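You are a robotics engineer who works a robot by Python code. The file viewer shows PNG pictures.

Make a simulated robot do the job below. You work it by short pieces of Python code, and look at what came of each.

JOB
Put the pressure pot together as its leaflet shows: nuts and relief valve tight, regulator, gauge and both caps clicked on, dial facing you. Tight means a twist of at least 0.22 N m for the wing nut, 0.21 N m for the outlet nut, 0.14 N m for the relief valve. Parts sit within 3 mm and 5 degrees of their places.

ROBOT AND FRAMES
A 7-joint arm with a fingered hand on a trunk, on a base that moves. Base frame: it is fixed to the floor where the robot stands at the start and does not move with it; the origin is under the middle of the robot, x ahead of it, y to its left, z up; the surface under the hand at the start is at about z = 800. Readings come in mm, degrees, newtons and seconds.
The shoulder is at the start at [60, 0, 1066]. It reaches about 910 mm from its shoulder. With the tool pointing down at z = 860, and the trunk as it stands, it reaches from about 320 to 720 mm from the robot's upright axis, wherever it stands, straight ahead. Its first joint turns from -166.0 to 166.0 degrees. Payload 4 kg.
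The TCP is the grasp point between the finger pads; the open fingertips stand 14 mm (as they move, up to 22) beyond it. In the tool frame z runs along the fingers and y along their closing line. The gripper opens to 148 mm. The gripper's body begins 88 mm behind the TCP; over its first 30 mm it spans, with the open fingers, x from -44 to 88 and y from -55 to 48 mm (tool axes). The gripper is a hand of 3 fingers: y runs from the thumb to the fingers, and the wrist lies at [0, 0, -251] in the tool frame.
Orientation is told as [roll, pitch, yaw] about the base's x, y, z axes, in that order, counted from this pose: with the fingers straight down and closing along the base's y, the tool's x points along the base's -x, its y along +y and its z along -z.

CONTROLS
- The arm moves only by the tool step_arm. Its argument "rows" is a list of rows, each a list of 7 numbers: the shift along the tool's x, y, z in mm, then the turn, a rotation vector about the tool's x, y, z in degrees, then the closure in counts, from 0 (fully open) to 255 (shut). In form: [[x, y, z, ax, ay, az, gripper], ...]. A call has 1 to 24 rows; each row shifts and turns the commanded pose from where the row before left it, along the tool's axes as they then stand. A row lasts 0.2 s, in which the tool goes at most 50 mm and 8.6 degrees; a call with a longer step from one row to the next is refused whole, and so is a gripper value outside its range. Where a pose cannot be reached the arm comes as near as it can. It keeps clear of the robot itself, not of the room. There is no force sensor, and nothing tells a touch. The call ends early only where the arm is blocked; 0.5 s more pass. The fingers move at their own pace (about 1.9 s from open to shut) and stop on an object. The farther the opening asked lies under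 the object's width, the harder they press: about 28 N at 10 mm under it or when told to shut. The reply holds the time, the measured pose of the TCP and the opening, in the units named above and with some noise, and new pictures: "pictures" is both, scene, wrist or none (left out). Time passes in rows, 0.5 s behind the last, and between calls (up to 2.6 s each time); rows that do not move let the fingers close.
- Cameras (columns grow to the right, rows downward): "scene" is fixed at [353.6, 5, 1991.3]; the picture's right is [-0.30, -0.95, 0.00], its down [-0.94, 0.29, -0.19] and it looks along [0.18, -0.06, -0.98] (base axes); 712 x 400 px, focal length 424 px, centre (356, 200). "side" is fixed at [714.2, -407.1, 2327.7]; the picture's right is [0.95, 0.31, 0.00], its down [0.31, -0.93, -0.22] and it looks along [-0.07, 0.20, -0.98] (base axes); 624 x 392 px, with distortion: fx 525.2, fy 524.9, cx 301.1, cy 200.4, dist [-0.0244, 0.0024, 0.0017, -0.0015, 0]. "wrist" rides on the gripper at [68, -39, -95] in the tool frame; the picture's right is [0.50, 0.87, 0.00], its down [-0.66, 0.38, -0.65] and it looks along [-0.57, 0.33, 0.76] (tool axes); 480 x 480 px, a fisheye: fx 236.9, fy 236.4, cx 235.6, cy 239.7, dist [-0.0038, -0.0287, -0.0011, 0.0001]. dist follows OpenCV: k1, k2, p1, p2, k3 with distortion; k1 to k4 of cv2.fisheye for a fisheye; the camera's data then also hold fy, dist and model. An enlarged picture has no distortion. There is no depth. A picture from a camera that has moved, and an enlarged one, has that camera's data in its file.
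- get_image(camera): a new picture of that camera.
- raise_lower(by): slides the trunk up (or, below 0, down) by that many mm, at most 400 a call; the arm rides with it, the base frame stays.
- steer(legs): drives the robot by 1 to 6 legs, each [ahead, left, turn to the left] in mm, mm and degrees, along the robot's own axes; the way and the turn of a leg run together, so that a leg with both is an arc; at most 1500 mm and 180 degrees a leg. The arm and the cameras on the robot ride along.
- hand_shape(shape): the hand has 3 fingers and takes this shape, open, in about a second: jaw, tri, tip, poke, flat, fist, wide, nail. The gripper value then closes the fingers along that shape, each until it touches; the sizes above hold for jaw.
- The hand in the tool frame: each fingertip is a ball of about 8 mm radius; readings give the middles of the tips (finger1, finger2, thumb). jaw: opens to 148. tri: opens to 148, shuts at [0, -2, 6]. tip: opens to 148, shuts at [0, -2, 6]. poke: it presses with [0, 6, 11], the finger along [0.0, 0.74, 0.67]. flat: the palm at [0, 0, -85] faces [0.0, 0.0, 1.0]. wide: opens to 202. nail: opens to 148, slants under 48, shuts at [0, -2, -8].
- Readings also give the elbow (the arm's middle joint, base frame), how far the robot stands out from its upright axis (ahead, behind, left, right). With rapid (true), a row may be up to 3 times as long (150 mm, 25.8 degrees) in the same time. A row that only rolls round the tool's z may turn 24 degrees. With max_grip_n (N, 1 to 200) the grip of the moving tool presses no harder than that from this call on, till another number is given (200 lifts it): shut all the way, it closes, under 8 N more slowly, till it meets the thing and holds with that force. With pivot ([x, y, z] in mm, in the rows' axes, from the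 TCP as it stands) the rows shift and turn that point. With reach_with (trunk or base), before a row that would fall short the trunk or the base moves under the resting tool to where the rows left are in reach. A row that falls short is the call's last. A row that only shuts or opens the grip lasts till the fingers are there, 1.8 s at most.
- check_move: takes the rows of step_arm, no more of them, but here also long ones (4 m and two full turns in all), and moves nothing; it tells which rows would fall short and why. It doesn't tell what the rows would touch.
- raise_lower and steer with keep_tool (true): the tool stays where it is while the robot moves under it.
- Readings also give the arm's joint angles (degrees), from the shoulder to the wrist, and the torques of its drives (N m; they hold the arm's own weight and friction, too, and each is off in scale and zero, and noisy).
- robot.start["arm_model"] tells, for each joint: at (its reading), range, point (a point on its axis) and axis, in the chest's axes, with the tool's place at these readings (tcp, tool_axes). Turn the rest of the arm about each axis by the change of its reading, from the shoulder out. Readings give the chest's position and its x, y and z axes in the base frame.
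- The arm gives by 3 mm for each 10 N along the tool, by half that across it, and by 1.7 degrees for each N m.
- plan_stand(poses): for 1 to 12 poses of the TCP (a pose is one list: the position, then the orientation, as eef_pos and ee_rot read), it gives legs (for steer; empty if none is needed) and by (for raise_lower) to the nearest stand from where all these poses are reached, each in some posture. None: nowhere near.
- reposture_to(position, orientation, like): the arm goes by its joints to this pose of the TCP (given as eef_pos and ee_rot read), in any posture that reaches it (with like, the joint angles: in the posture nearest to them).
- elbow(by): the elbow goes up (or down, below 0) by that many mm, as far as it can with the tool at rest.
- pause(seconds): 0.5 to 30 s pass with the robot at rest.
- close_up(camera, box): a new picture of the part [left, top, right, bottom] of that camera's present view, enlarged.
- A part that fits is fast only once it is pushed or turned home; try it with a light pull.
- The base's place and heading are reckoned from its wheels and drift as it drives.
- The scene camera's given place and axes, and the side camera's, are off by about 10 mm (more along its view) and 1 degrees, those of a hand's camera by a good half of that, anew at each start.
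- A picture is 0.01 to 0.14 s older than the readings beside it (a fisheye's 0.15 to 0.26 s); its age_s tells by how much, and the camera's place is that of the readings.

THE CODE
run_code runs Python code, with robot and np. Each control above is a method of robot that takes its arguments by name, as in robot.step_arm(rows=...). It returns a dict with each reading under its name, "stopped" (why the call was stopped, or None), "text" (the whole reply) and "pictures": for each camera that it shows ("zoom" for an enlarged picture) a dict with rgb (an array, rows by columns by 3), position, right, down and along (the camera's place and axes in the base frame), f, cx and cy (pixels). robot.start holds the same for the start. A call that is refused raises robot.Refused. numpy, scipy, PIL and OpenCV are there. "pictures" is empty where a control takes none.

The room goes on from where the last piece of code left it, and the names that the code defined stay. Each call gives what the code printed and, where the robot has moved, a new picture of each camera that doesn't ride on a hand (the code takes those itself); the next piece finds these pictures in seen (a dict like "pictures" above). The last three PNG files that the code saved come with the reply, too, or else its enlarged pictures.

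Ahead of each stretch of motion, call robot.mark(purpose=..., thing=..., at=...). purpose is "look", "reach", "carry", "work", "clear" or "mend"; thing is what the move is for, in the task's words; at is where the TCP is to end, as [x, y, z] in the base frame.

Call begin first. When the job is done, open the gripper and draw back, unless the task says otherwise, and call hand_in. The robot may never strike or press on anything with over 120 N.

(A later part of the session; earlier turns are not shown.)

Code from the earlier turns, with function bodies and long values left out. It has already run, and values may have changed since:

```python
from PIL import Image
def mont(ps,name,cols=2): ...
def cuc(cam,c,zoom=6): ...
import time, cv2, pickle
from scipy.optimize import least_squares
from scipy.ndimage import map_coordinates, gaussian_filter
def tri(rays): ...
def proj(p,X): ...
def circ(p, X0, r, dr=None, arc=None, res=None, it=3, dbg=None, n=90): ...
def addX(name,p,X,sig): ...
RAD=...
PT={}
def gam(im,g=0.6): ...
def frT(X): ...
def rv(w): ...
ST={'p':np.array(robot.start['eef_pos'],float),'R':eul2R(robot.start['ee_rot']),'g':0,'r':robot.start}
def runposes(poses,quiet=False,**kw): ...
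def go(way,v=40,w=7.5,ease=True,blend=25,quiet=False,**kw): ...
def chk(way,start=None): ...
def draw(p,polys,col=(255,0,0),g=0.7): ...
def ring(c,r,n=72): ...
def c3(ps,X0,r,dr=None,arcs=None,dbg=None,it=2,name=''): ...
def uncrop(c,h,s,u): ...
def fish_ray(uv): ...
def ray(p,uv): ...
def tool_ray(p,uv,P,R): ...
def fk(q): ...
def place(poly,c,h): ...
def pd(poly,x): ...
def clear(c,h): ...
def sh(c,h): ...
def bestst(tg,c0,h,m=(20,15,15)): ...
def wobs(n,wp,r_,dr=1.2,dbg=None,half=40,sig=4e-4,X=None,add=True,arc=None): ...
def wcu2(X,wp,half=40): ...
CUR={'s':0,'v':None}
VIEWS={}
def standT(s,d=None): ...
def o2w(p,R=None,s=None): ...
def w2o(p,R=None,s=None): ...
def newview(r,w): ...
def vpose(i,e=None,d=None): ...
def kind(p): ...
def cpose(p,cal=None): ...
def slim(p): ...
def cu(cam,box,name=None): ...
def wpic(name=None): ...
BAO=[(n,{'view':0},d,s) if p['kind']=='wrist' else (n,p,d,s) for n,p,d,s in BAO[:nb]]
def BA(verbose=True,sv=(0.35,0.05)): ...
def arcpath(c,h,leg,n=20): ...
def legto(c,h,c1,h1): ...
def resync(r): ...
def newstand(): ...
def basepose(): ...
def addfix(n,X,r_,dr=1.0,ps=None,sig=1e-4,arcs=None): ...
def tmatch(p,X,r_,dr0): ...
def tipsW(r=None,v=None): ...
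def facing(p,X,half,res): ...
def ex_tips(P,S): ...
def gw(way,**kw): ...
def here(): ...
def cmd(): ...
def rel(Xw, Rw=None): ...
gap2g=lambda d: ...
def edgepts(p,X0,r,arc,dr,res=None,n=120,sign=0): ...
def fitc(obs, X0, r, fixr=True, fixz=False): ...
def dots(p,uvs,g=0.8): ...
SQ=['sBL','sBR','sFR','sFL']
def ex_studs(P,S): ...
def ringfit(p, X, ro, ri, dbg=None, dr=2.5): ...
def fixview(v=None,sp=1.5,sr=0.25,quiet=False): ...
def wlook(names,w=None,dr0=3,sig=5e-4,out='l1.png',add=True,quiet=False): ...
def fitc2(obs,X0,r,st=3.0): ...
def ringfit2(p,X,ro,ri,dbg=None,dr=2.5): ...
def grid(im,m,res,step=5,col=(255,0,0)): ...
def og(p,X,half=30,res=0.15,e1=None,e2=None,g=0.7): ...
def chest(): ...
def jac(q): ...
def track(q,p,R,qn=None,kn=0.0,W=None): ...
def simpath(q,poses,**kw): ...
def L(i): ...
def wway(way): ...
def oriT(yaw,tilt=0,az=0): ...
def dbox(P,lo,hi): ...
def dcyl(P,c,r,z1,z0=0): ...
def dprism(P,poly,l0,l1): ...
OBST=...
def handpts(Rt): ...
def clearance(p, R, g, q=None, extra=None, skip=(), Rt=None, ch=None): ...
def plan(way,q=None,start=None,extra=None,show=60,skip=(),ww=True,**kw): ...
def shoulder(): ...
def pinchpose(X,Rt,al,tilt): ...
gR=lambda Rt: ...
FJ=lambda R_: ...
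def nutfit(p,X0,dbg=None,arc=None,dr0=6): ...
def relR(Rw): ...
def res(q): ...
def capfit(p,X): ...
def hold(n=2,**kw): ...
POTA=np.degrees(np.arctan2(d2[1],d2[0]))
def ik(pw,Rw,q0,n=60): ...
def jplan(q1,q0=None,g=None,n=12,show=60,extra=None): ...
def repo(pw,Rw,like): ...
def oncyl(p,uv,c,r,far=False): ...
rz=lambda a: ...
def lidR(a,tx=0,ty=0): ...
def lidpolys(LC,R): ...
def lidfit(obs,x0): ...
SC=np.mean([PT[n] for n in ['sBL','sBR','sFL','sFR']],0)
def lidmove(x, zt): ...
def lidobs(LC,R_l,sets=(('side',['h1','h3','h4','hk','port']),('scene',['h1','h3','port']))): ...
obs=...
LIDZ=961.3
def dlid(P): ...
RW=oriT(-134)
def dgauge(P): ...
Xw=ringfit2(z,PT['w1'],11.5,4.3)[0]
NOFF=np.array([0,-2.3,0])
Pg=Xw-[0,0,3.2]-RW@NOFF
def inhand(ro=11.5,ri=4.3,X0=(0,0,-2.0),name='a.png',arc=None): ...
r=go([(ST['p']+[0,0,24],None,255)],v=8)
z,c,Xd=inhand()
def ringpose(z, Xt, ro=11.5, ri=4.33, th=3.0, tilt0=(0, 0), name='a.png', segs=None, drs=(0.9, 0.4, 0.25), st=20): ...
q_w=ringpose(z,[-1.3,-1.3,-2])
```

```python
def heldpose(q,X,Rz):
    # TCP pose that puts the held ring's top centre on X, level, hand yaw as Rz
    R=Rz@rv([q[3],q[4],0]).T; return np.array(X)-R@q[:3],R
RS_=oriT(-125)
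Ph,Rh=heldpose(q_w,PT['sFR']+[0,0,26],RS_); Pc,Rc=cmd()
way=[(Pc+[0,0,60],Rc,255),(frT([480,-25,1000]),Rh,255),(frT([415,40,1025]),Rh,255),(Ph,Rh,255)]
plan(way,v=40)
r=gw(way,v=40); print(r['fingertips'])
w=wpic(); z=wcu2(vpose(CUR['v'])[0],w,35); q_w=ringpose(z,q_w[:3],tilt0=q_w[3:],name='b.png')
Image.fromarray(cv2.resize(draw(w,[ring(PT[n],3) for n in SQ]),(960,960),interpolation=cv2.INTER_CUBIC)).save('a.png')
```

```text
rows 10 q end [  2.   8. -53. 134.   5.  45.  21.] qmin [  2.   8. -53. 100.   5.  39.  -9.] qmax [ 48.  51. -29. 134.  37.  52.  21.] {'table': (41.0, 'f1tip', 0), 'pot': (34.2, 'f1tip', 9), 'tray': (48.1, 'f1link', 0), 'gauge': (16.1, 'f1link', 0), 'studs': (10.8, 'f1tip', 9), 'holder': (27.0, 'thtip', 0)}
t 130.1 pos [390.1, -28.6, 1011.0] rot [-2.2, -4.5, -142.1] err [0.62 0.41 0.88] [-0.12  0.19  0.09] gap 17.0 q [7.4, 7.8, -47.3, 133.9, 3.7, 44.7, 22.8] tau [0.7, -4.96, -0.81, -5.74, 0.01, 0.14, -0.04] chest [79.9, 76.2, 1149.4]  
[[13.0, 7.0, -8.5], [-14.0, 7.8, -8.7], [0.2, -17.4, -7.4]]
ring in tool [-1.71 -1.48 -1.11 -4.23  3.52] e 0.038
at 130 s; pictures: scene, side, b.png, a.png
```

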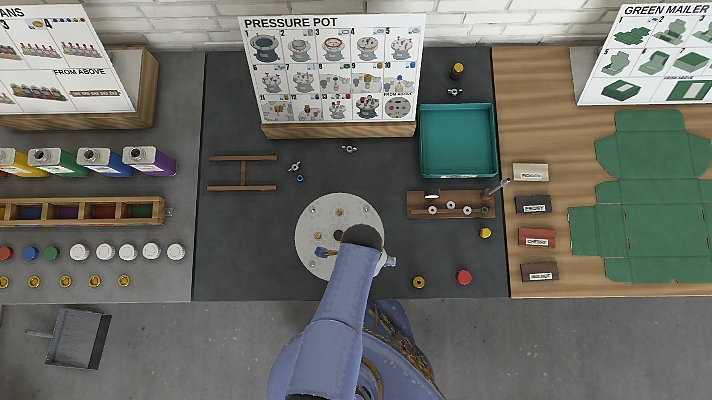

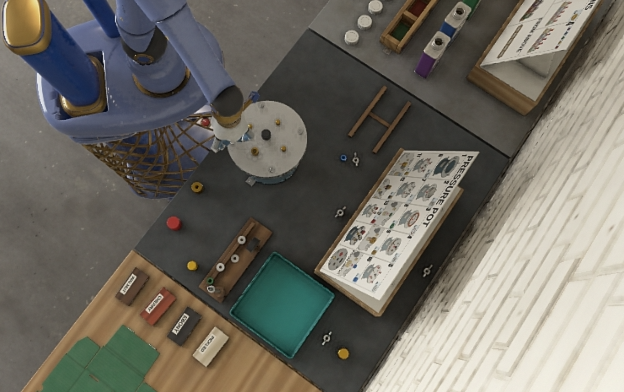

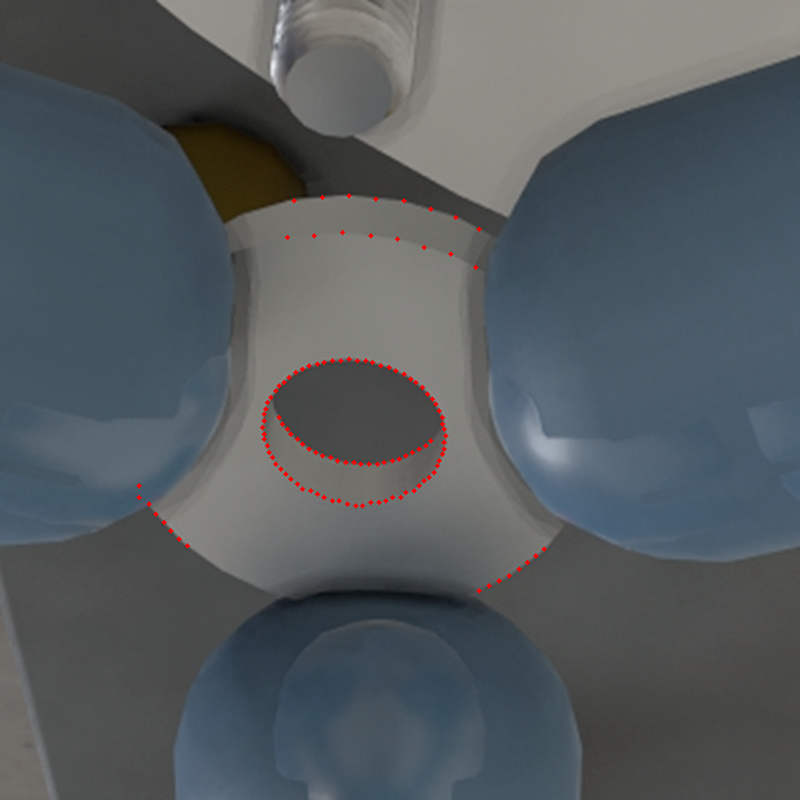

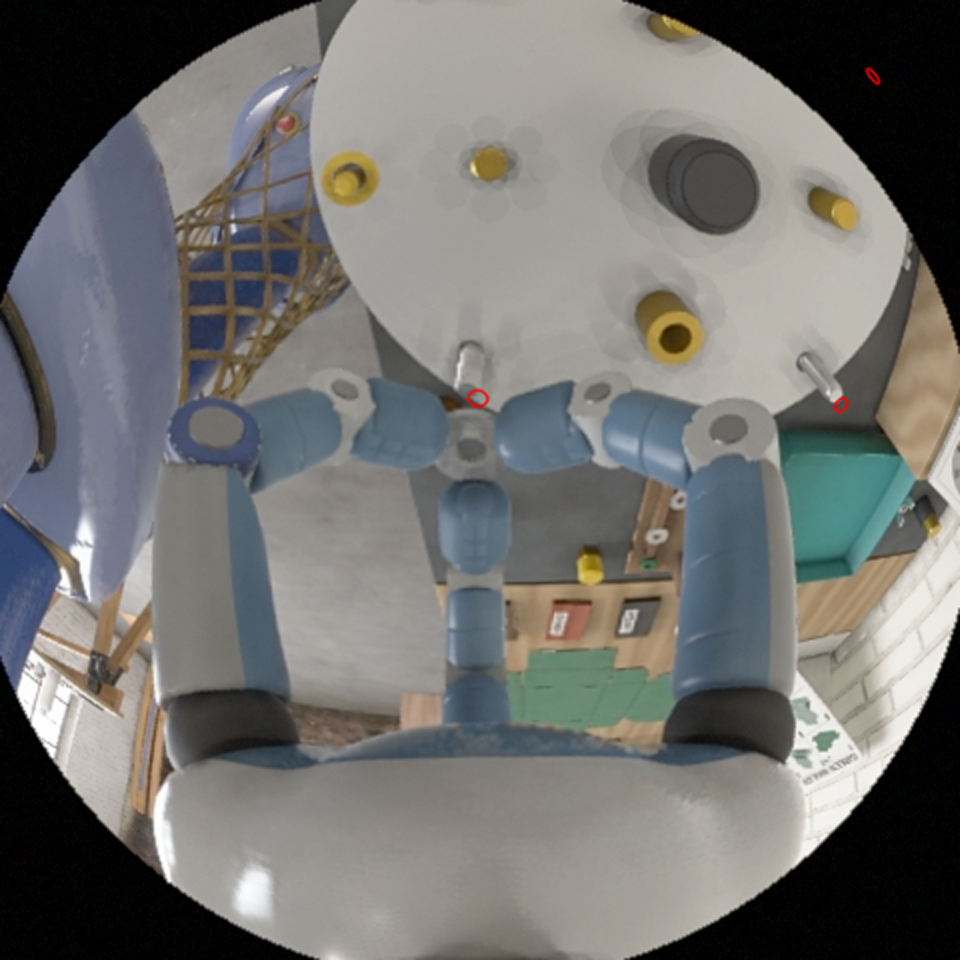

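```python
LCw=np.array([SC[0]-0.5,SC[1]+0.4,LIDZ]); Rl=lidR(POTA+180)
sd=cuc('side',proj(dict(seen['side']),LCw)[0],4.2); sc=cuc('scene',proj(dict(seen['scene']),LCw)[0],4.2)
mont([sd,sc],'a.png',1)
ims=[]
for n,Xl in (('P',[0,52,17.9]),('R',[0,-52,16]),('G',[-58,0,16]),('V',[55,0,10]),('K',[0,0,36]),('key',[98,0,5])):
    X=LCw+Rl@np.array(Xl,float)
    p1=cuc('side',proj(dict(seen['side']),X)[0],6); p2=cuc('scene',proj(dict(seen['scene']),X)[0],6); p3=wcu2(X,w,35)
    ims+=[np.vstack([og(p,X,15,0.1) for p in (p1,p2,p3)])]
mont(ims,'b.png',6)
```

```text
at 130 s; pictures: a.png, b.png
```

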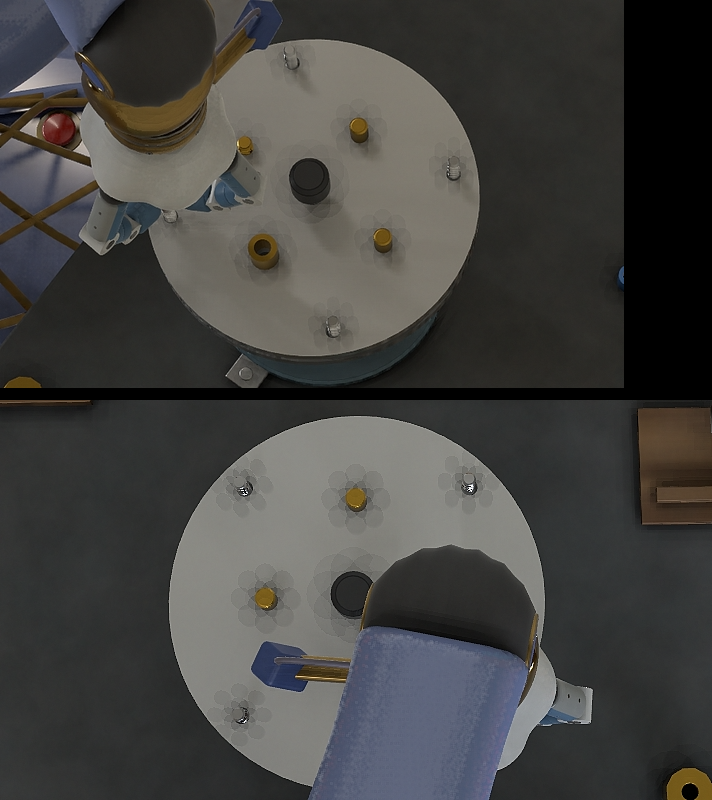

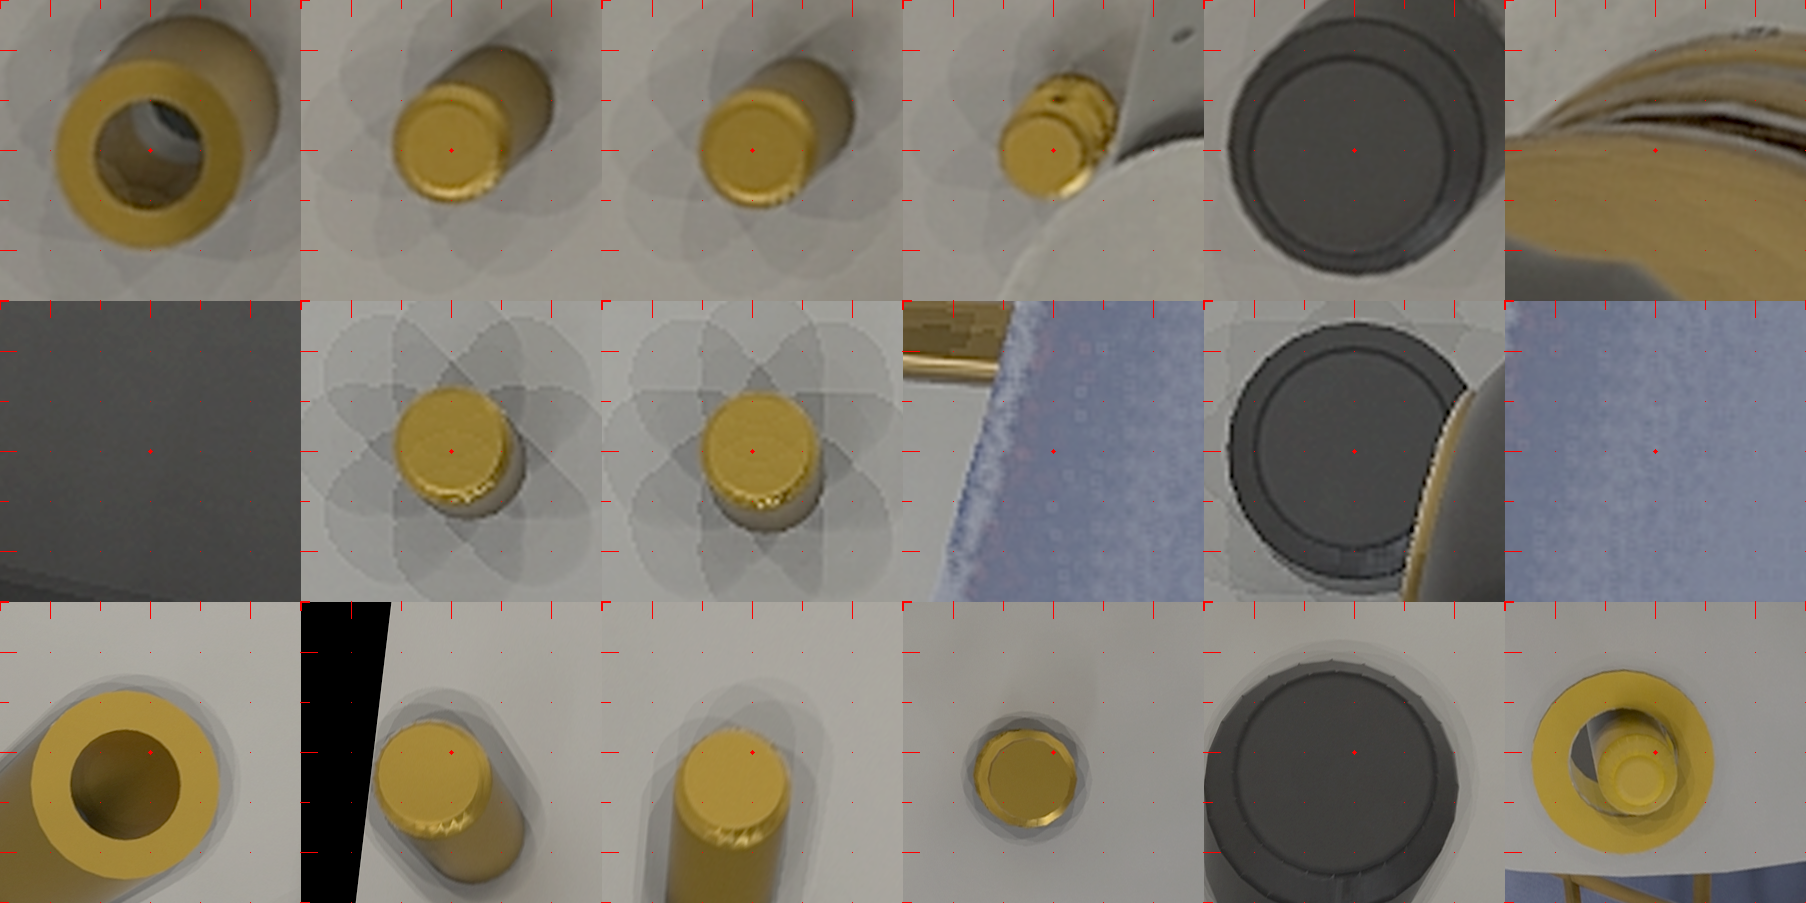

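```python
LP={'P':([0,52,17.9],5.5),'R':([0,-52,17.5],5.0),'G':([-58,0,17.5],5.0),'V':([55,0,13],4.0),'K':([0,0,37],9.8),'Y':([98,0,0],9.0)}
dbg=[]
def fobs(n,cam,p=None,dr=0.5,arc=None,dr0=2,sig=1e-4):
    X=PT[n]; p=p or cuc(cam,proj(dict(seen[cam]),X)[0],6); X1=tmatch(p,X,RAD[n],dr0); c,rr,e=circ(p,X1,RAD[n],dr=dr,dbg=dbg,arc=arc); print(n,cam,(c-X).round(2),round(rr,2),round(e,2)); addX(n,p,c,sig)
for n,(Xl,r_) in LP.items(): PT[n]=LCw+Rl@np.array(Xl,float); RAD[n]=r_
for n in 'PRGVK': fobs(n,'side')
for n in 'RGK': fobs(n,'scene')
fobs('P','scene',p=[o for o in obs if o[0]=='scene' and o[1]=='port'][0][2])
fobs('Y','side',p=[o for o in obs if o[0]=='side' and o[1]=='hk'][0][2],dr=0.7)
mont([cv2.resize(d,(240,240)) for d in dbg],'a.png',5)
wlook(['P','G','V','K','Y','sFR','sBR'],dr0=5,out='b.png',add=False)
```

```text
P side [-0.42  0.26  0.  ] 5.53 0.0
R side [ 0.99 -0.67  0.  ] 5.81 0.1
G side [-0.07 -0.34  0.  ] 5.32 0.14
V side [0.54 0.42 0.  ] 4.04 0.1
K side [-0.98  1.39  0.  ] 10.49 0.27
R scene [ 0.83 -0.06  0.  ] 5.37 0.12
G scene [ 0.18 -0.46  0.  ] 5.37 0.15
K scene [ 0.12 -0.18  0.  ] 9.62 0.06
P scene [-0.32 -0.01  0.  ] 5.53 0.01
Y side [0.29 0.93 0.  ] 9.51 0.07
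P d [-2.38  3.41  0.  ] r 5.51 e 0.0 
G d [-3.13  3.09  0.  ] r 4.97 e 0.16 NOT USED
V d [-1.63  3.37  0.  ] r 3.99 e 0.03 
K d [-1.74  2.42  0.  ] r 9.87 e 0.08 
Y d [-1.66  3.49  0.  ] r 9.5 e 0.04 NOT USED
sFR d [-1.6   3.33  0.  ] r 2.95 e 0.04 
sBR d [-2.77  4.34  0.  ] r 2.95 e 0.0
at 130 s; pictures: a.png, b.png
```

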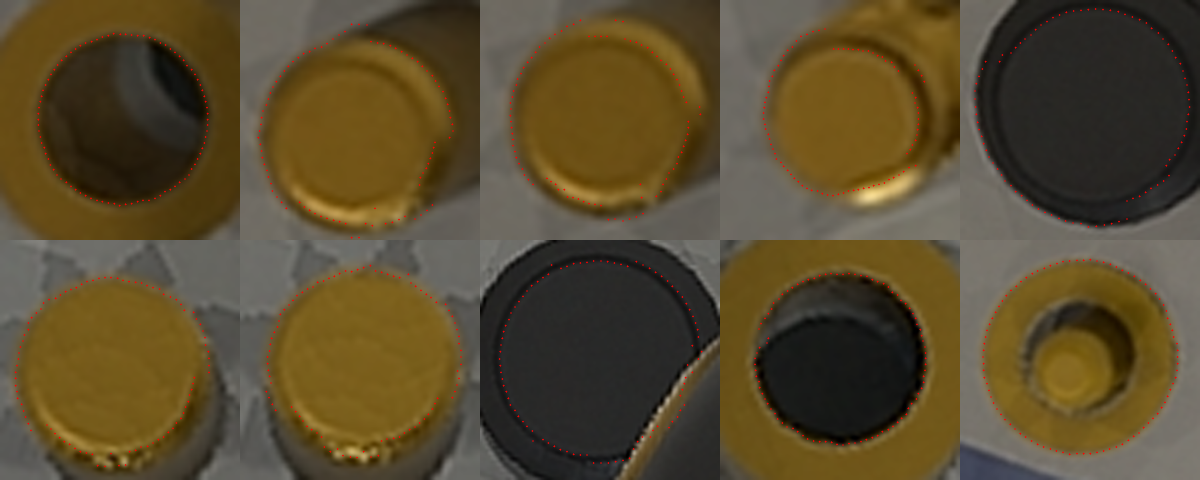

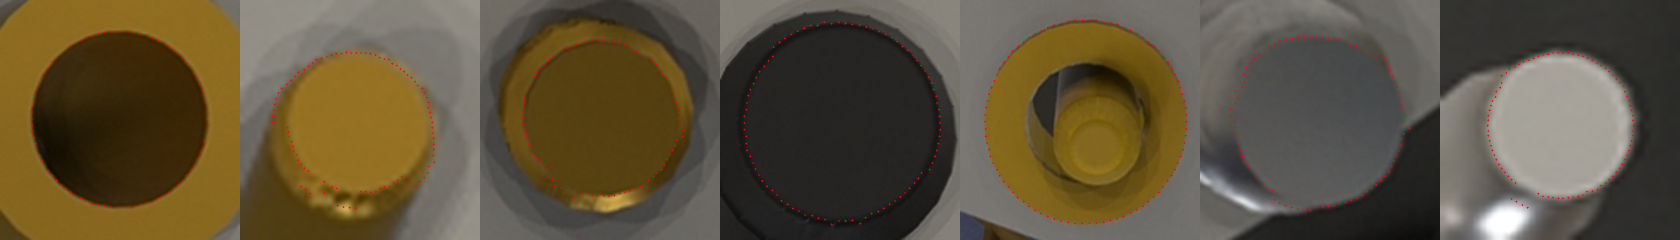

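```python
BAO[:]=[o for o in BAO if not(o[0] in('R','G') or (o[0]=='K' and kind(o[1])=='side'))]
RAD['Y']=9.5
def obsray(o): c,R=cpose(o[1]); return c,R@o[2]
PT['P'],e=tri([obsray(o) for o in BAO if o[0]=='P']); print(PT['P'],e)
c,d=obsray([o for o in BAO if o[0]=='Y'][0]); PT['Y']=c+d*(LIDZ-c[2])/d[2]; print(PT['Y'], np.linalg.norm((PT['Y']-PT['P'])[:2]), np.hypot(98,52))
wlook(['P','Y','sFR','sBR'],dr0=5,out=None,quiet=True); fixview(sp=3,sr=0.3)
wlook(['P','Y','sFR','sBR','V','K'],dr0=2,out=None,add=False)
P,R=vpose(CUR['v']); print('washer - stud',P+R@q_w[:3]-PT['sFR'])
```

```text
[457.23 -30.4  979.82] [0.06013419636811063, 0.06013419636812426]
[379.43  48.95 961.3 ] 111.12898849700782 110.9414259868693
view err [ 1.92 -2.67  1.2   0.02 -0.07 -0.25] resid [0.9 0.4 0.2 0.5]
P d [0.06 0.01 0.  ] r 5.54 e 0.0 
Y d [-0.01 -0.07  0.  ] r 9.58 e 0.04 
sFR d [ 0.03 -0.08  0.  ] r 2.99 e 0.04 
sBR d [-0.   -0.07  0.  ] r 2.99 e 0.0 
V d [0.16 0.36 0.  ] r 4.39 e 0.11 NOT USED
K d [ 1.01 -0.86  0.  ] r 9.99 e 0.09 
washer - stud [ 2.35 -1.84 27.98]
at 130 s; pictures: 571_zoom.png, 572_zoom.png, 573_zoom.png
```

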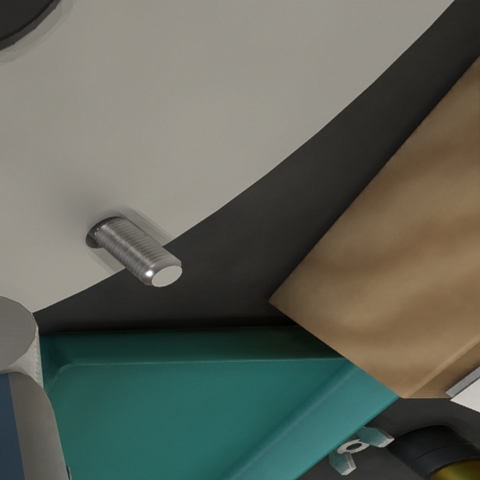

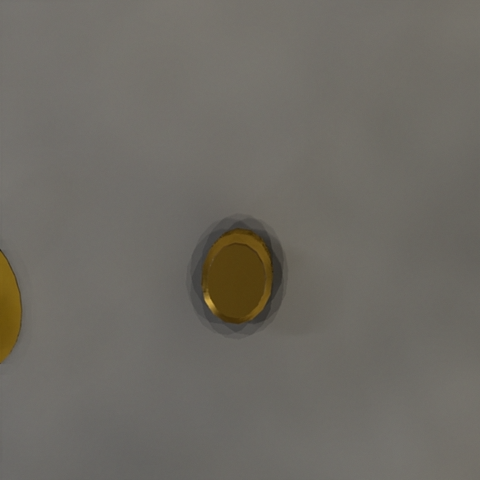

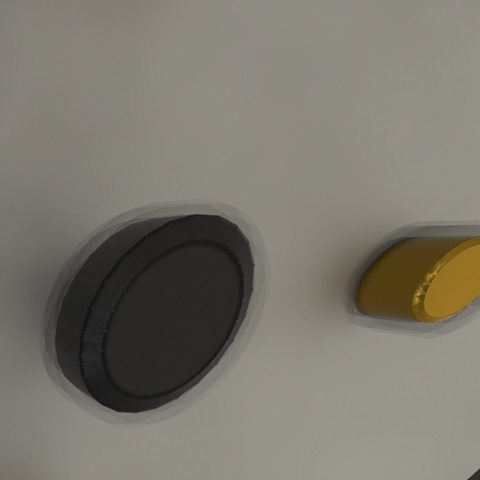

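```python
def lidview(names,dr0=3):
    w=wpic(); V=VIEWS[CUR['v']]
    if CUR['v']-1 in VIEWS and np.linalg.norm(V['P']-VIEWS[CUR['v']-1]['P'])<60: V['e']=VIEWS[CUR['v']-1]['e'].copy()
    wlook(names,dr0=dr0,out='l1.png',quiet=True); fixview(sp=3,sr=0.3); return w
def heldto(q,X,Rz,g=255,sp=None):
    Ph,Rh=heldpose(q,X,Rz); return (rel(Ph),relR(Rh),g)+(() if sp is None else (sp,))
S_=PT['sFR']
go([heldto(q_w,S_+[0,0,12],RS_,sp=8),heldto(q_w,S_+[0,0,5],RS_,sp=4)],v=8,blend=3)
w=lidview(['P','Y','sBR']); z=wcu2(vpose(CUR['v'])[0],w,35); q_w=ringpose(z,q_w[:3],tilt0=q_w[3:],name='b.png')
P,R=vpose(CUR['v']); print('washer - stud',P+R@q_w[:3]-S_)
```

```text
t 131.4 pos [386.9, -26.1, 986.9] rot [-4.2, -3.3, -142.1] err [-0.23  1.   -0.22] [ 0.   -0.07 -0.11] gap 17.0 q [11.8, 12.5, -45.3, 134.9, 11.2, 42.0, 14.6] tau [0.27, -6.67, -1.34, -4.77, -0.01, 0.05, -0.02] chest [79.9, 76.2, 1149.4]  
view err [ 1.43  0.85  2.55  0.1   0.1  -0.14] resid [0.9 0.3 0.7]
ring in tool [-1.98 -1.42 -0.78 -4.81  3.23] e 0.041
washer - stud [-1.56  3.91  4.93]
at 131 s; pictures: scene, side, l1.png, b.png
```

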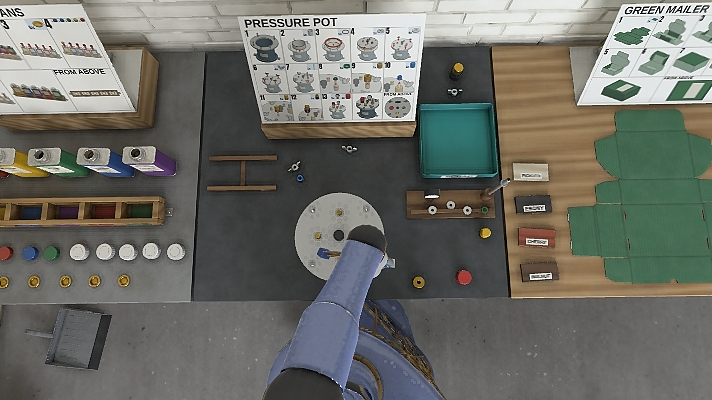

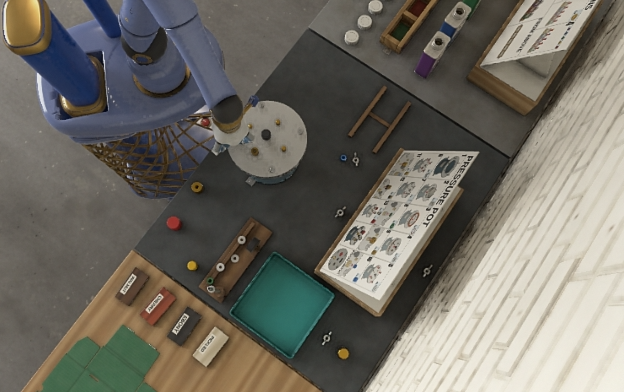

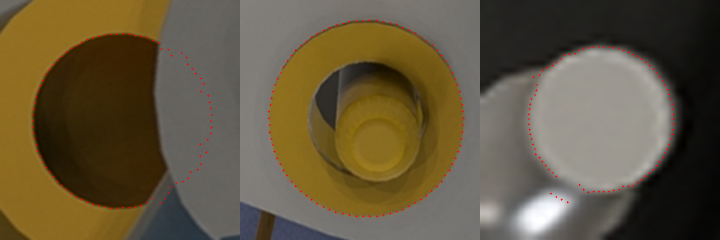

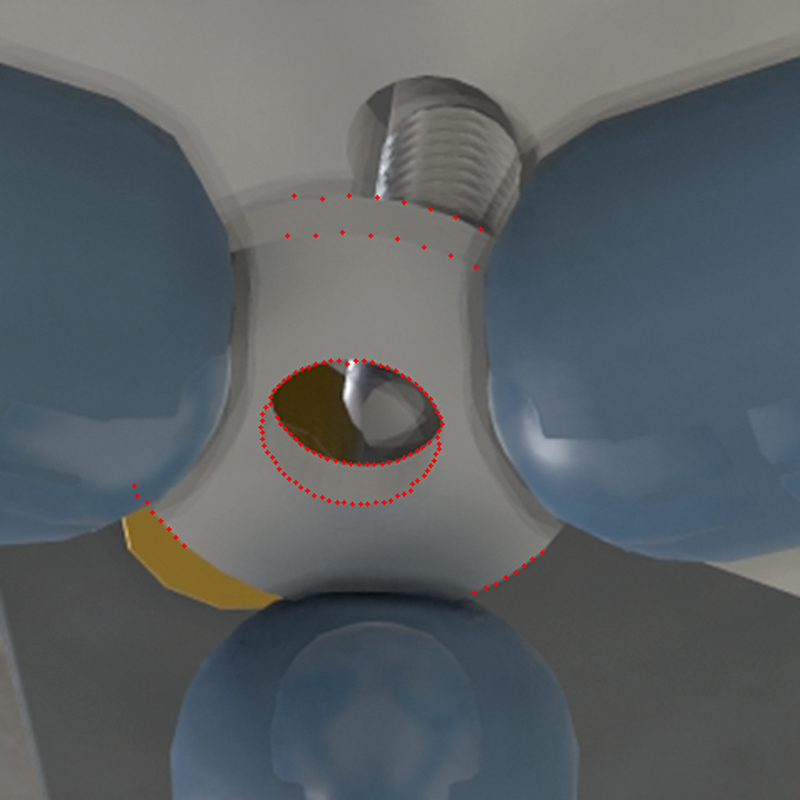

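```python
go([heldto(q_w,S_+[0,0,4.3],RS_,sp=3)],v=3,blend=1)
w=lidview(['P','Y','sBR']); z=wcu2(vpose(CUR['v'])[0],w,35); q_w=ringpose(z,q_w[:3],tilt0=q_w[3:],name=None)
P,R=vpose(CUR['v']); print('washer - stud',P+R@q_w[:3]-S_)
Image.fromarray(cv2.resize(draw(z,[ring(S_,3),ring(S_-[0,0,1],4),ring(S_-[0,0,24.2],4)]),(800,800),interpolation=cv2.INTER_CUBIC)).save('b.png')
```

```text
t 132.3 pos [389.3, -31.7, 987.1] rot [-4.5, -3.5, -142.1] err [ 0.63 -0.69  0.62] [-0.32  0.04 -0.19] gap 17.0 q [12.8, 13.5, -45.1, 133.9, 11.9, 42.7, 13.4] tau [0.55, -6.85, -1.8, -4.9, -0.11, 0.05, -0.05] chest [79.9, 76.2, 1149.4]  
Y d [-0.08 -2.23  0.  ] r 9.77 e 0.04 NOT USED
sBR d [ 1.54 -1.81  0.  ] r 3.31 e 0.15 NOT USED
view err [ 0.78  2.05 -1.18  0.    0.01  0.02] resid [0.]
ring in tool [-2.13 -1.3  -0.54 -4.91  2.88] e 0.04
washer - stud [ 0.15 -0.68  1.17]
at 132 s; pictures: scene, side, l1.png, b.png
```

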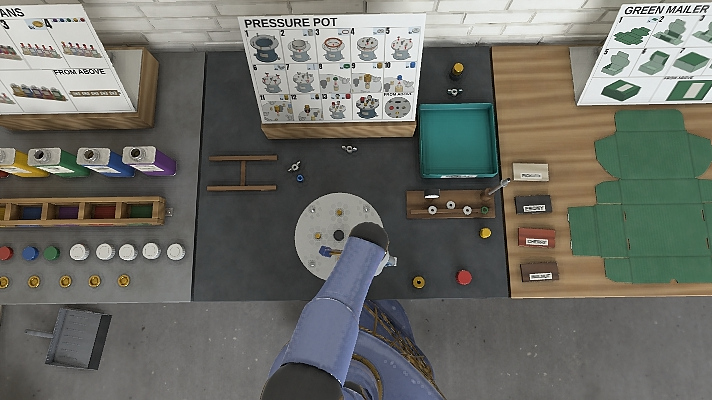

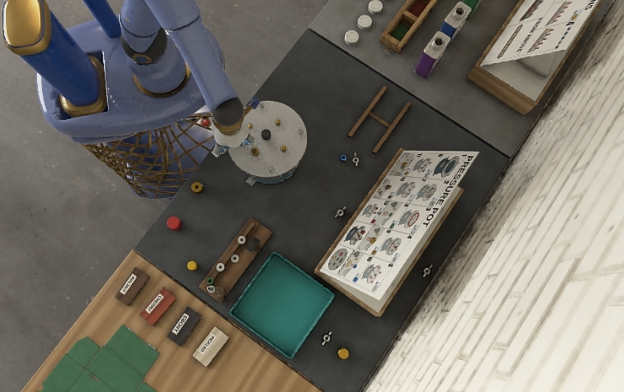

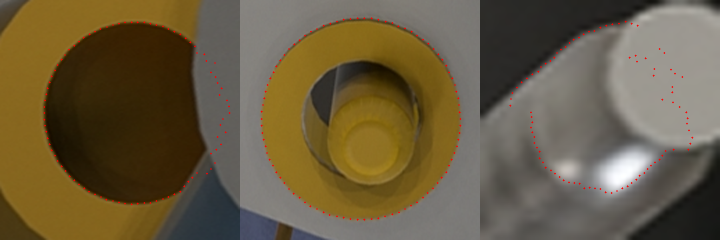

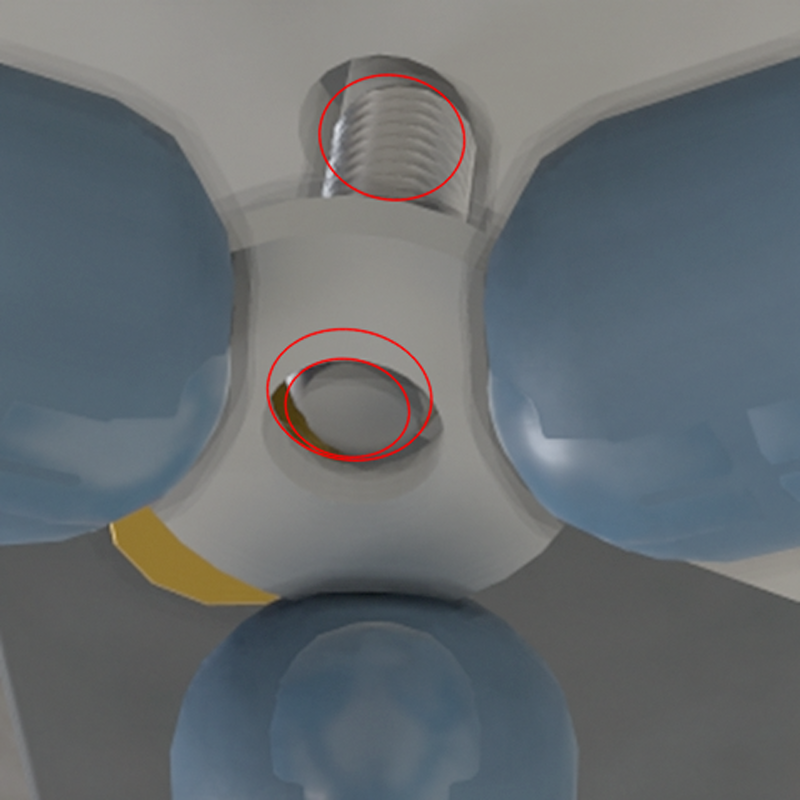

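```python
def reg(names,dr0=5,out='l1.png',quiet=False):
    v=CUR['v']; w=CUR['w']; zs={}
    for n in names:
        o,_=cpose(w); zs[n]=wcu2(PT[n],w,max(40,1.6*237*RAD[n]/np.linalg.norm(PT[n]-o)))
    big=sorted(names,key=lambda n:-RAD[n])
    for it in range(3):
        BAO[:]=[o for o in BAO if o[1].get('view')!=v]; dbg=[]; log=[]
        for n in (big if it else [n for n in big if RAD[n]>3.5] or big):
            p=zs[n]; r_=RAD[n]; X=tmatch(p,PT[n],r_,(dr0,1.5,0.6)[it]); c,rr,e=circ(p,X,r_,dr=0.45 if r_<4.2 else 0.8,dbg=dbg)
            ok=e<0.13 and abs(rr-r_)<max(0.15,0.012*r_)+(0.04*r_ if it==0 else 0); log.append((n,np.round((c-PT[n])[:2],2).tolist(),round(rr,2),round(e,2),ok))
            if ok: addX(n,p,c,5e-4)
        fixview(sp=3,sr=0.3,quiet=it<2 or quiet)
    V=VIEWS[v]
    if not quiet: print(log); print('actual-cmd',(V['P']+V['e'][:3]-V['cmd'][0]).round(2))
    if out: mont([cv2.resize(d,(200,200)) for d in dbg],out,len(dbg))
VIEWS[CUR['v']]['e']=VIEWS[CUR['v']-1]['e'].copy()
reg(['P','Y','sBR'])
P,R=vpose(CUR['v']); print('washer - stud',P+R@q_w[:3]-S_)
Image.fromarray(cv2.resize(draw(z,[ring(S_,3),ring(S_-[0,0,1],4),ring(S_-[0,0,24.2],4)]),(800,800),interpolation=cv2.INTER_CUBIC)).save('b.png')
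```

```text
view err [ 0.54  3.14  0.13  0.1   0.12 -0.16] resid [0.4 1.  0.7]
[('Y', [-0.02, -0.02], np.float64(9.59), np.float64(0.03), np.True_), ('P', [0.03, 0.07], np.float64(5.55), np.float64(0.02), np.True_), ('sBR', [-0.0, -0.08], np.float64(3.0), np.float64(0.0), np.True_)]
actual-cmd [1.16 2.45 0.75]
washer - stud [-0.11  0.43  2.48]
at 132 s; pictures: l1.png, b.png
```

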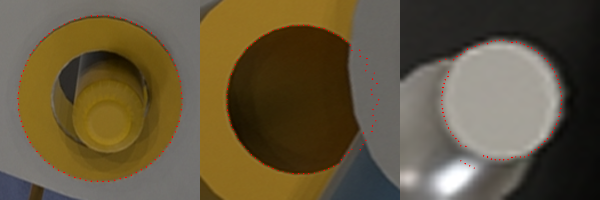

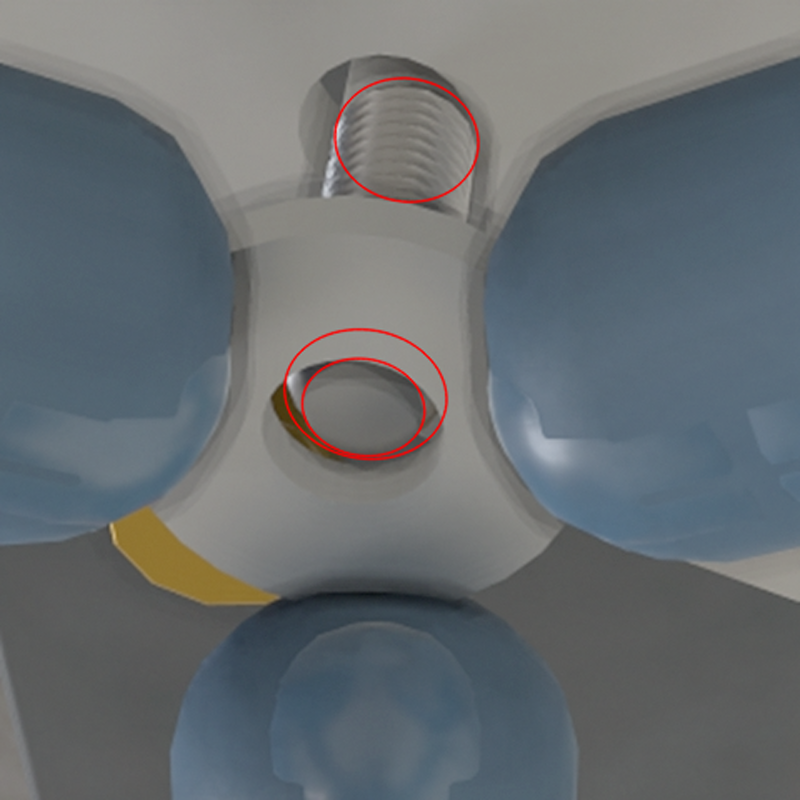

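```python
go([heldto(q_w,S_+[0,0,-2],RS_,sp=3),heldto(q_w,S_+[0,0,-17.5],RS_,sp=6)],v=6,blend=2)
robot.mark(purpose='clear',thing='washer',at=[float(v) for v in S_+[0,0,25]])
r=runposes([(ST['p'].copy(),ST['R'].copy(),gap2g(36))]); print(r['fingertips'])
w=wpic(); z=wcu2(vpose(CUR['v'])[0],w,45); Image.fromarray(cv2.resize(gam(z['rgb'],.8),(800,800),interpolation=cv2.INTER_CUBIC)).save('b.png')
```

```text
t 134.0 pos [389.2, -31.5, 967.1] rot [-5.1, -2.7, -142.0] err [ 0.42 -0.07  0.59] [ 0.04  0.15 -0.21] gap 16.9 q [16.5, 17.1, -42.5, 134.6, 17.2, 39.7, 7.9] tau [-0.04, -7.48, -1.99, -4.39, -0.08, 0.05, -0.02] chest [79.8, 76.2, 1149.4]  
t 135.3 pos [389.1, -31.4, 967.2] rot [-5.1, -2.7, -142.0] err [0.32 0.03 0.69] [ 0.04  0.15 -0.21] gap 34.6 q [16.4, 17.1, -42.5, 134.7, 17.2, 39.7, 7.9] tau [0.33, -7.35, -1.63, -4.59, -0.01, 0.05, -0.02] chest [79.9, 76.2, 1149.4]  
[[21.5, 12.3, -7.9], [-22.0, 13.1, -7.6], [0.2, -25.2, -7.7]]
at 135 s; pictures: scene, side, b.png
```

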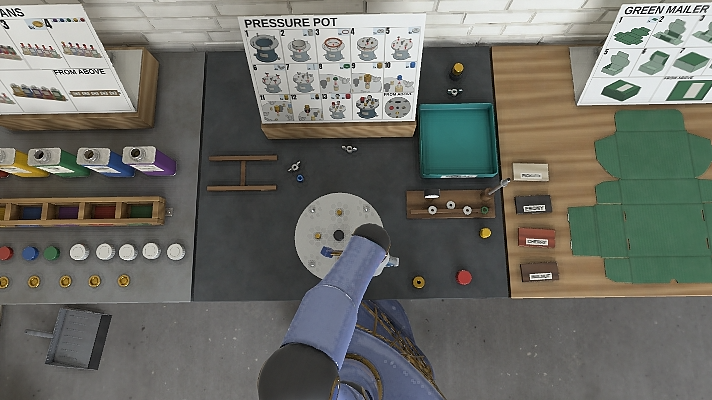

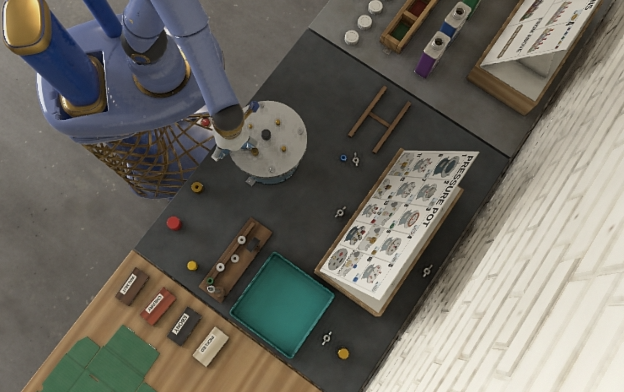

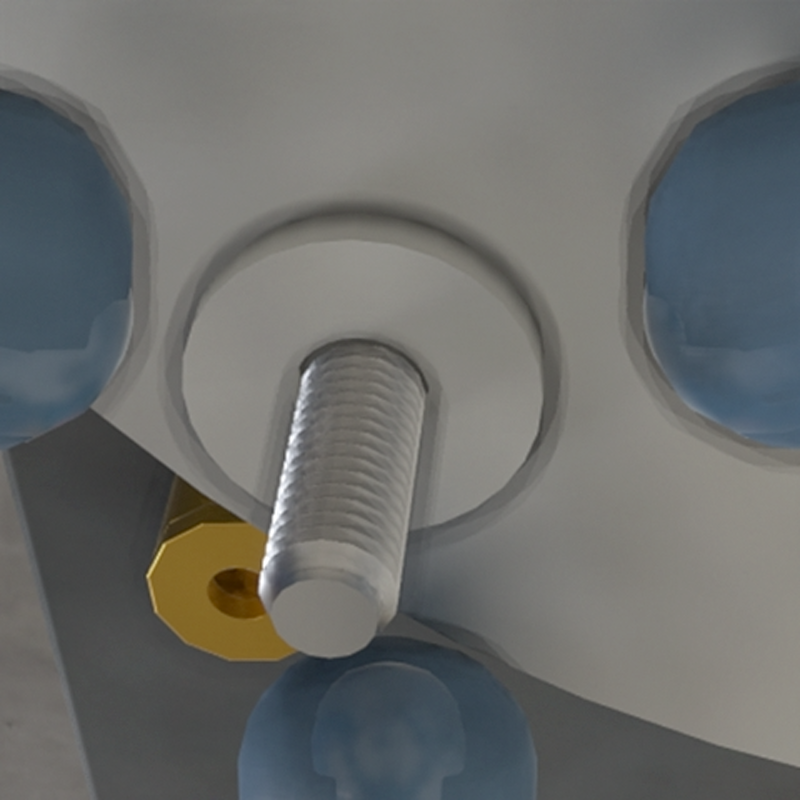

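```python
w=CUR['w']; Image.fromarray(cv2.resize(gam(w['rgb'],.8),(960,960),interpolation=cv2.INTER_CUBIC)).save('a.png')
X=frT([600,-160,830]); a=cuc('scene',proj(dict(seen['scene']),X)[0],5); b=cuc('side',proj(dict(seen['side']),X)[0],5)
ims=[]
for zz in (830,838):
    X=frT([590,-160,zz]); ims+=[og(p,X,half=120,res=0.3)[250:560] for p in (a,b)]
mont(ims,'b.png',2)
```

```text
at 135 s; pictures: a.png, b.png
```

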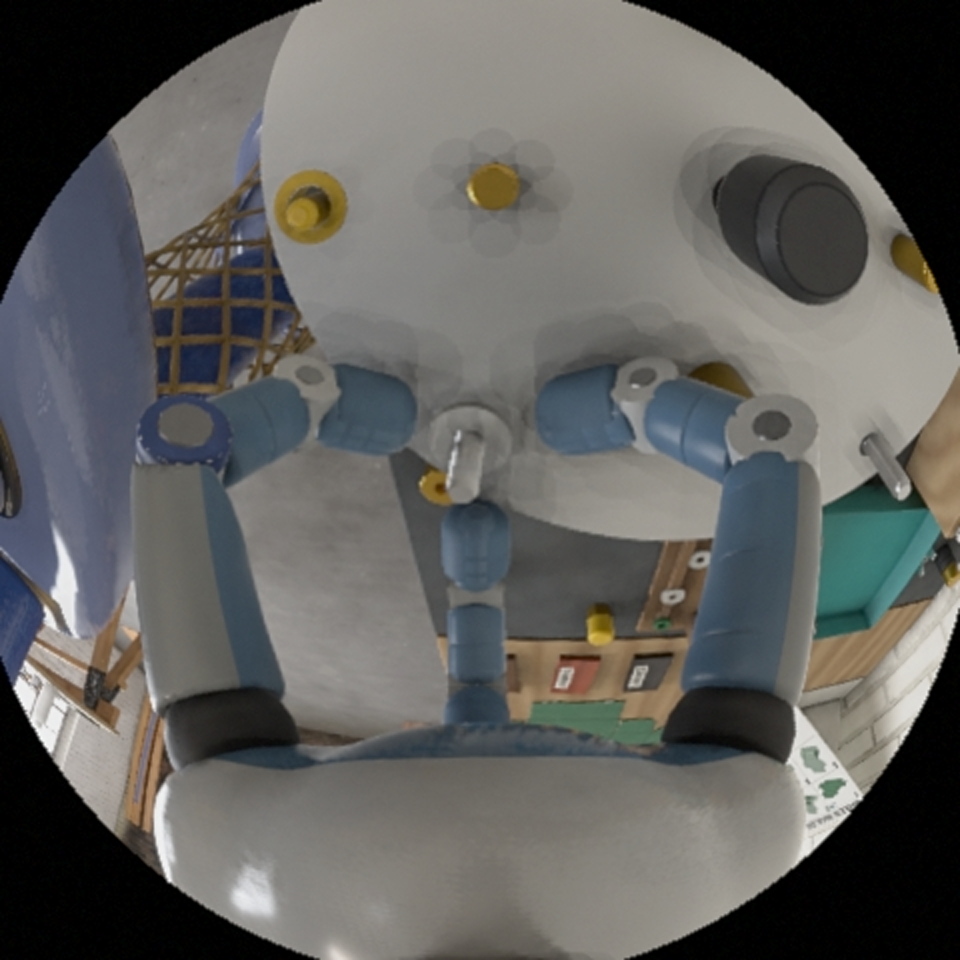

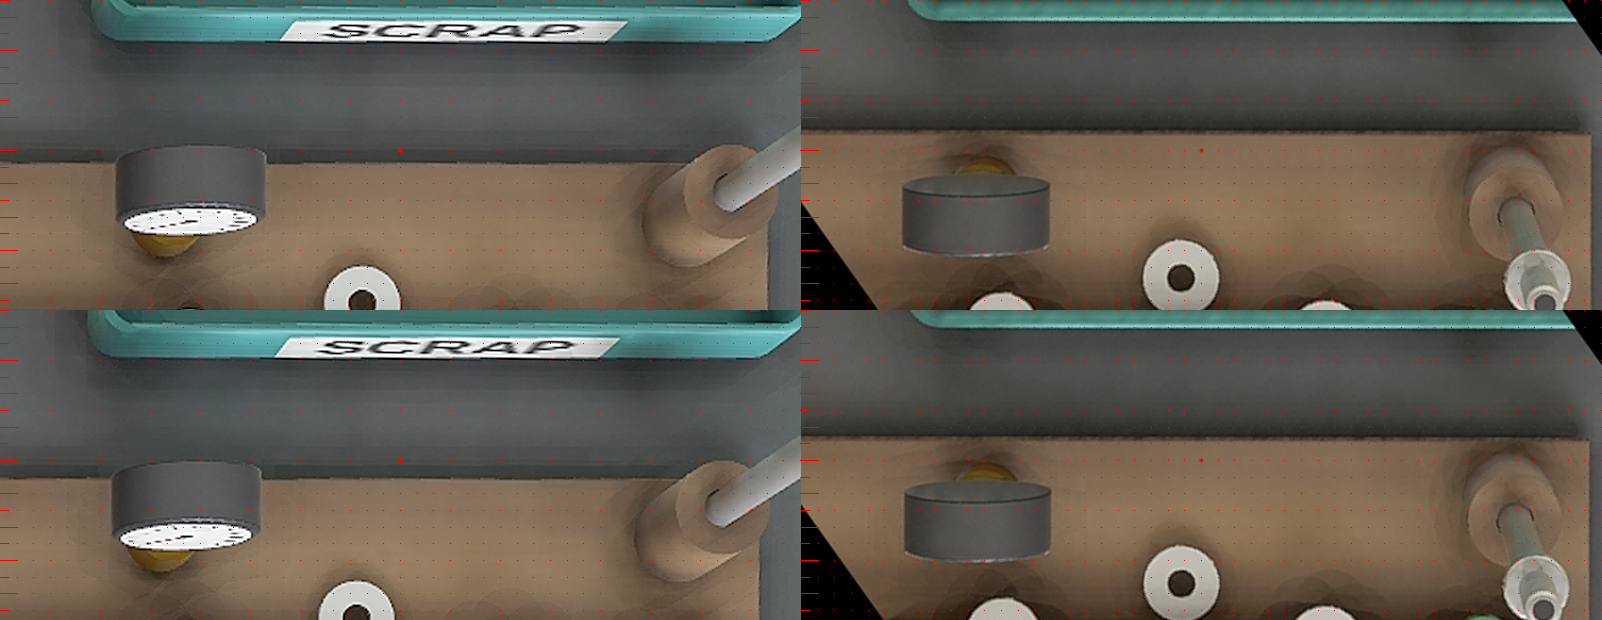

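```python
P,R=vpose(CUR['v'])
for az,uvs in ((30,[(645,377),(771,426)]),(150,[(310,376),(184,426)])):
    pass
for uvs in ([(645,377),(771,426)],[(310,376),(184,426)]):
    for uv,offs in zip(uvs,(8.5,10.5)):
        o,d=ray(w,np.array(uv)/2-0.25); o=R.T@(o-P); d=R.T@d
        for az in (30,270):
            u=np.array([np.cos(np.radians(az)),np.sin(np.radians(az)),0]); n=np.cross([0,0,1],u); n=n*np.sign(n@o); t=(offs-o@n)/(d@n); X=o+d*t
            if t>0 and X@u>0: print(uv,az,round(X@u,1),round(X[2],1))
print(FJ(25))
OBST['tray']=lambda P:dbox(P,[628,-278,700],[830,-64,836])
OBST['tube']=lambda P:np.minimum(dcyl(P,np.array([574,-253]),8,1003),dcyl(P,np.array([574,-253]),14.5,848))
```

```text
(645, 377) 30 45.8 -14.5
(771, 426) 30 60.8 -45.3
(310, 376) 270 46.9 -15.0
(184, 426) 270 61.8 -45.9
[(39, -88), (np.float64(56.375), np.float64(-42.59375)), (np.float64(35.28125), np.float64(-13.59375)), (25, 6)]
at 135 s; pictures: none, as the robot has not moved
```

```python
FJjaw=FJ
FJnail=lambda R_: FJjaw(R_) if R_>32 else [(39,-88),(61.3+(R_-25)*0.55,-45.6),(R_+21.3,-14.7),(R_,-8)]
FJ=FJnail
def handpts(Rt):
    pts=[];nm=[]
    for a,n in ((30,'f1'),(150,'f2'),(270,'th')):
        u=np.array([np.cos(np.radians(a)),np.sin(np.radians(a)),0]); J=[u*r_+[0,0,z] for r_,z in FJ(Rt)]
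        for i in range(3):
            for t in np.linspace(0,1,5)[:-1]: pts.append(list(J[i]*(1-t)+J[i+1]*t)+[(10.5,9,8.5)[i]]); nm.append(n+'link')
        pts.append(list(J[3])+[8]); nm.append(n+'tip')
    for z in (-100,-120):
        for a in range(30,390,60): pts.append([26*np.cos(np.radians(a)),26*np.sin(np.radians(a)),z,24]); nm.append('palm')
    for z in (-160,-190,-220): pts.append([0,0,z,42]); nm.append('wrist')
    pts.append([0,0,-251,50]); nm.append('wrist'); pts.append([72,-41,-101,20]); nm.append('cam'); pts.append([55,-32,-115,16]); nm.append('cam')
    return np.array(pts),nm
Pc,Rc=cmd(); RW=oriT(-84); W=PT['w2']; g=gap2g(31)
way=[(Pc+[0,0,42],Rc,gap2g(36),25),(frT([450,-10,1005]),oriT(-105),g),(W+[0,0,110],RW,g),(W+[0,0,55],RW,g,30),(W+[0,0,18],RW,g,15)]
plan(way+[(W-[0,0,2],RW,g)],v=45,show=30)
robot.mark(purpose='reach',thing='washer',at=[float(v) for v in W-[0,0,2]])
gw(way,v=45)
w=wpic(); Image.fromarray(cv2.resize(gam(w['rgb'],.8),(960,960),interpolation=cv2.INTER_CUBIC)).save('a.png')
```

```text
rows 14 q end [ 56.  57. -25.  94.  36.  37. -61.] qmin [ 12.  11. -47.  94.  11.  37. -61.] qmax [ 56.  57. -25. 134.  36.  47.  13.] {'table': (15.0, 'f1tip', 13), 'pot': (6.8, 'f1link', 0), 'gauge': (6.9, 'f2link', 12), 'studs': (10.9, 'thtip', 0), 'holder': (3.2, 'f1tip', 13)}
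t 138.4 pos [479.1, -254.6, 833.1] rot [0.1, 0.2, -101.2] err [ 2.16  0.82 -0.19] [ 0.18 -0.14  0.08] gap 31.4 q [57.7, 54.2, -22.8, 94.4, 31.2, 37.8, -57.9] tau [0.52, -15.14, -2.63, -4.49, -0.02, -0.04, 0.01] chest [80.2, 73.4, 1150.0]
at 138 s; pictures: scene, side, a.png
```

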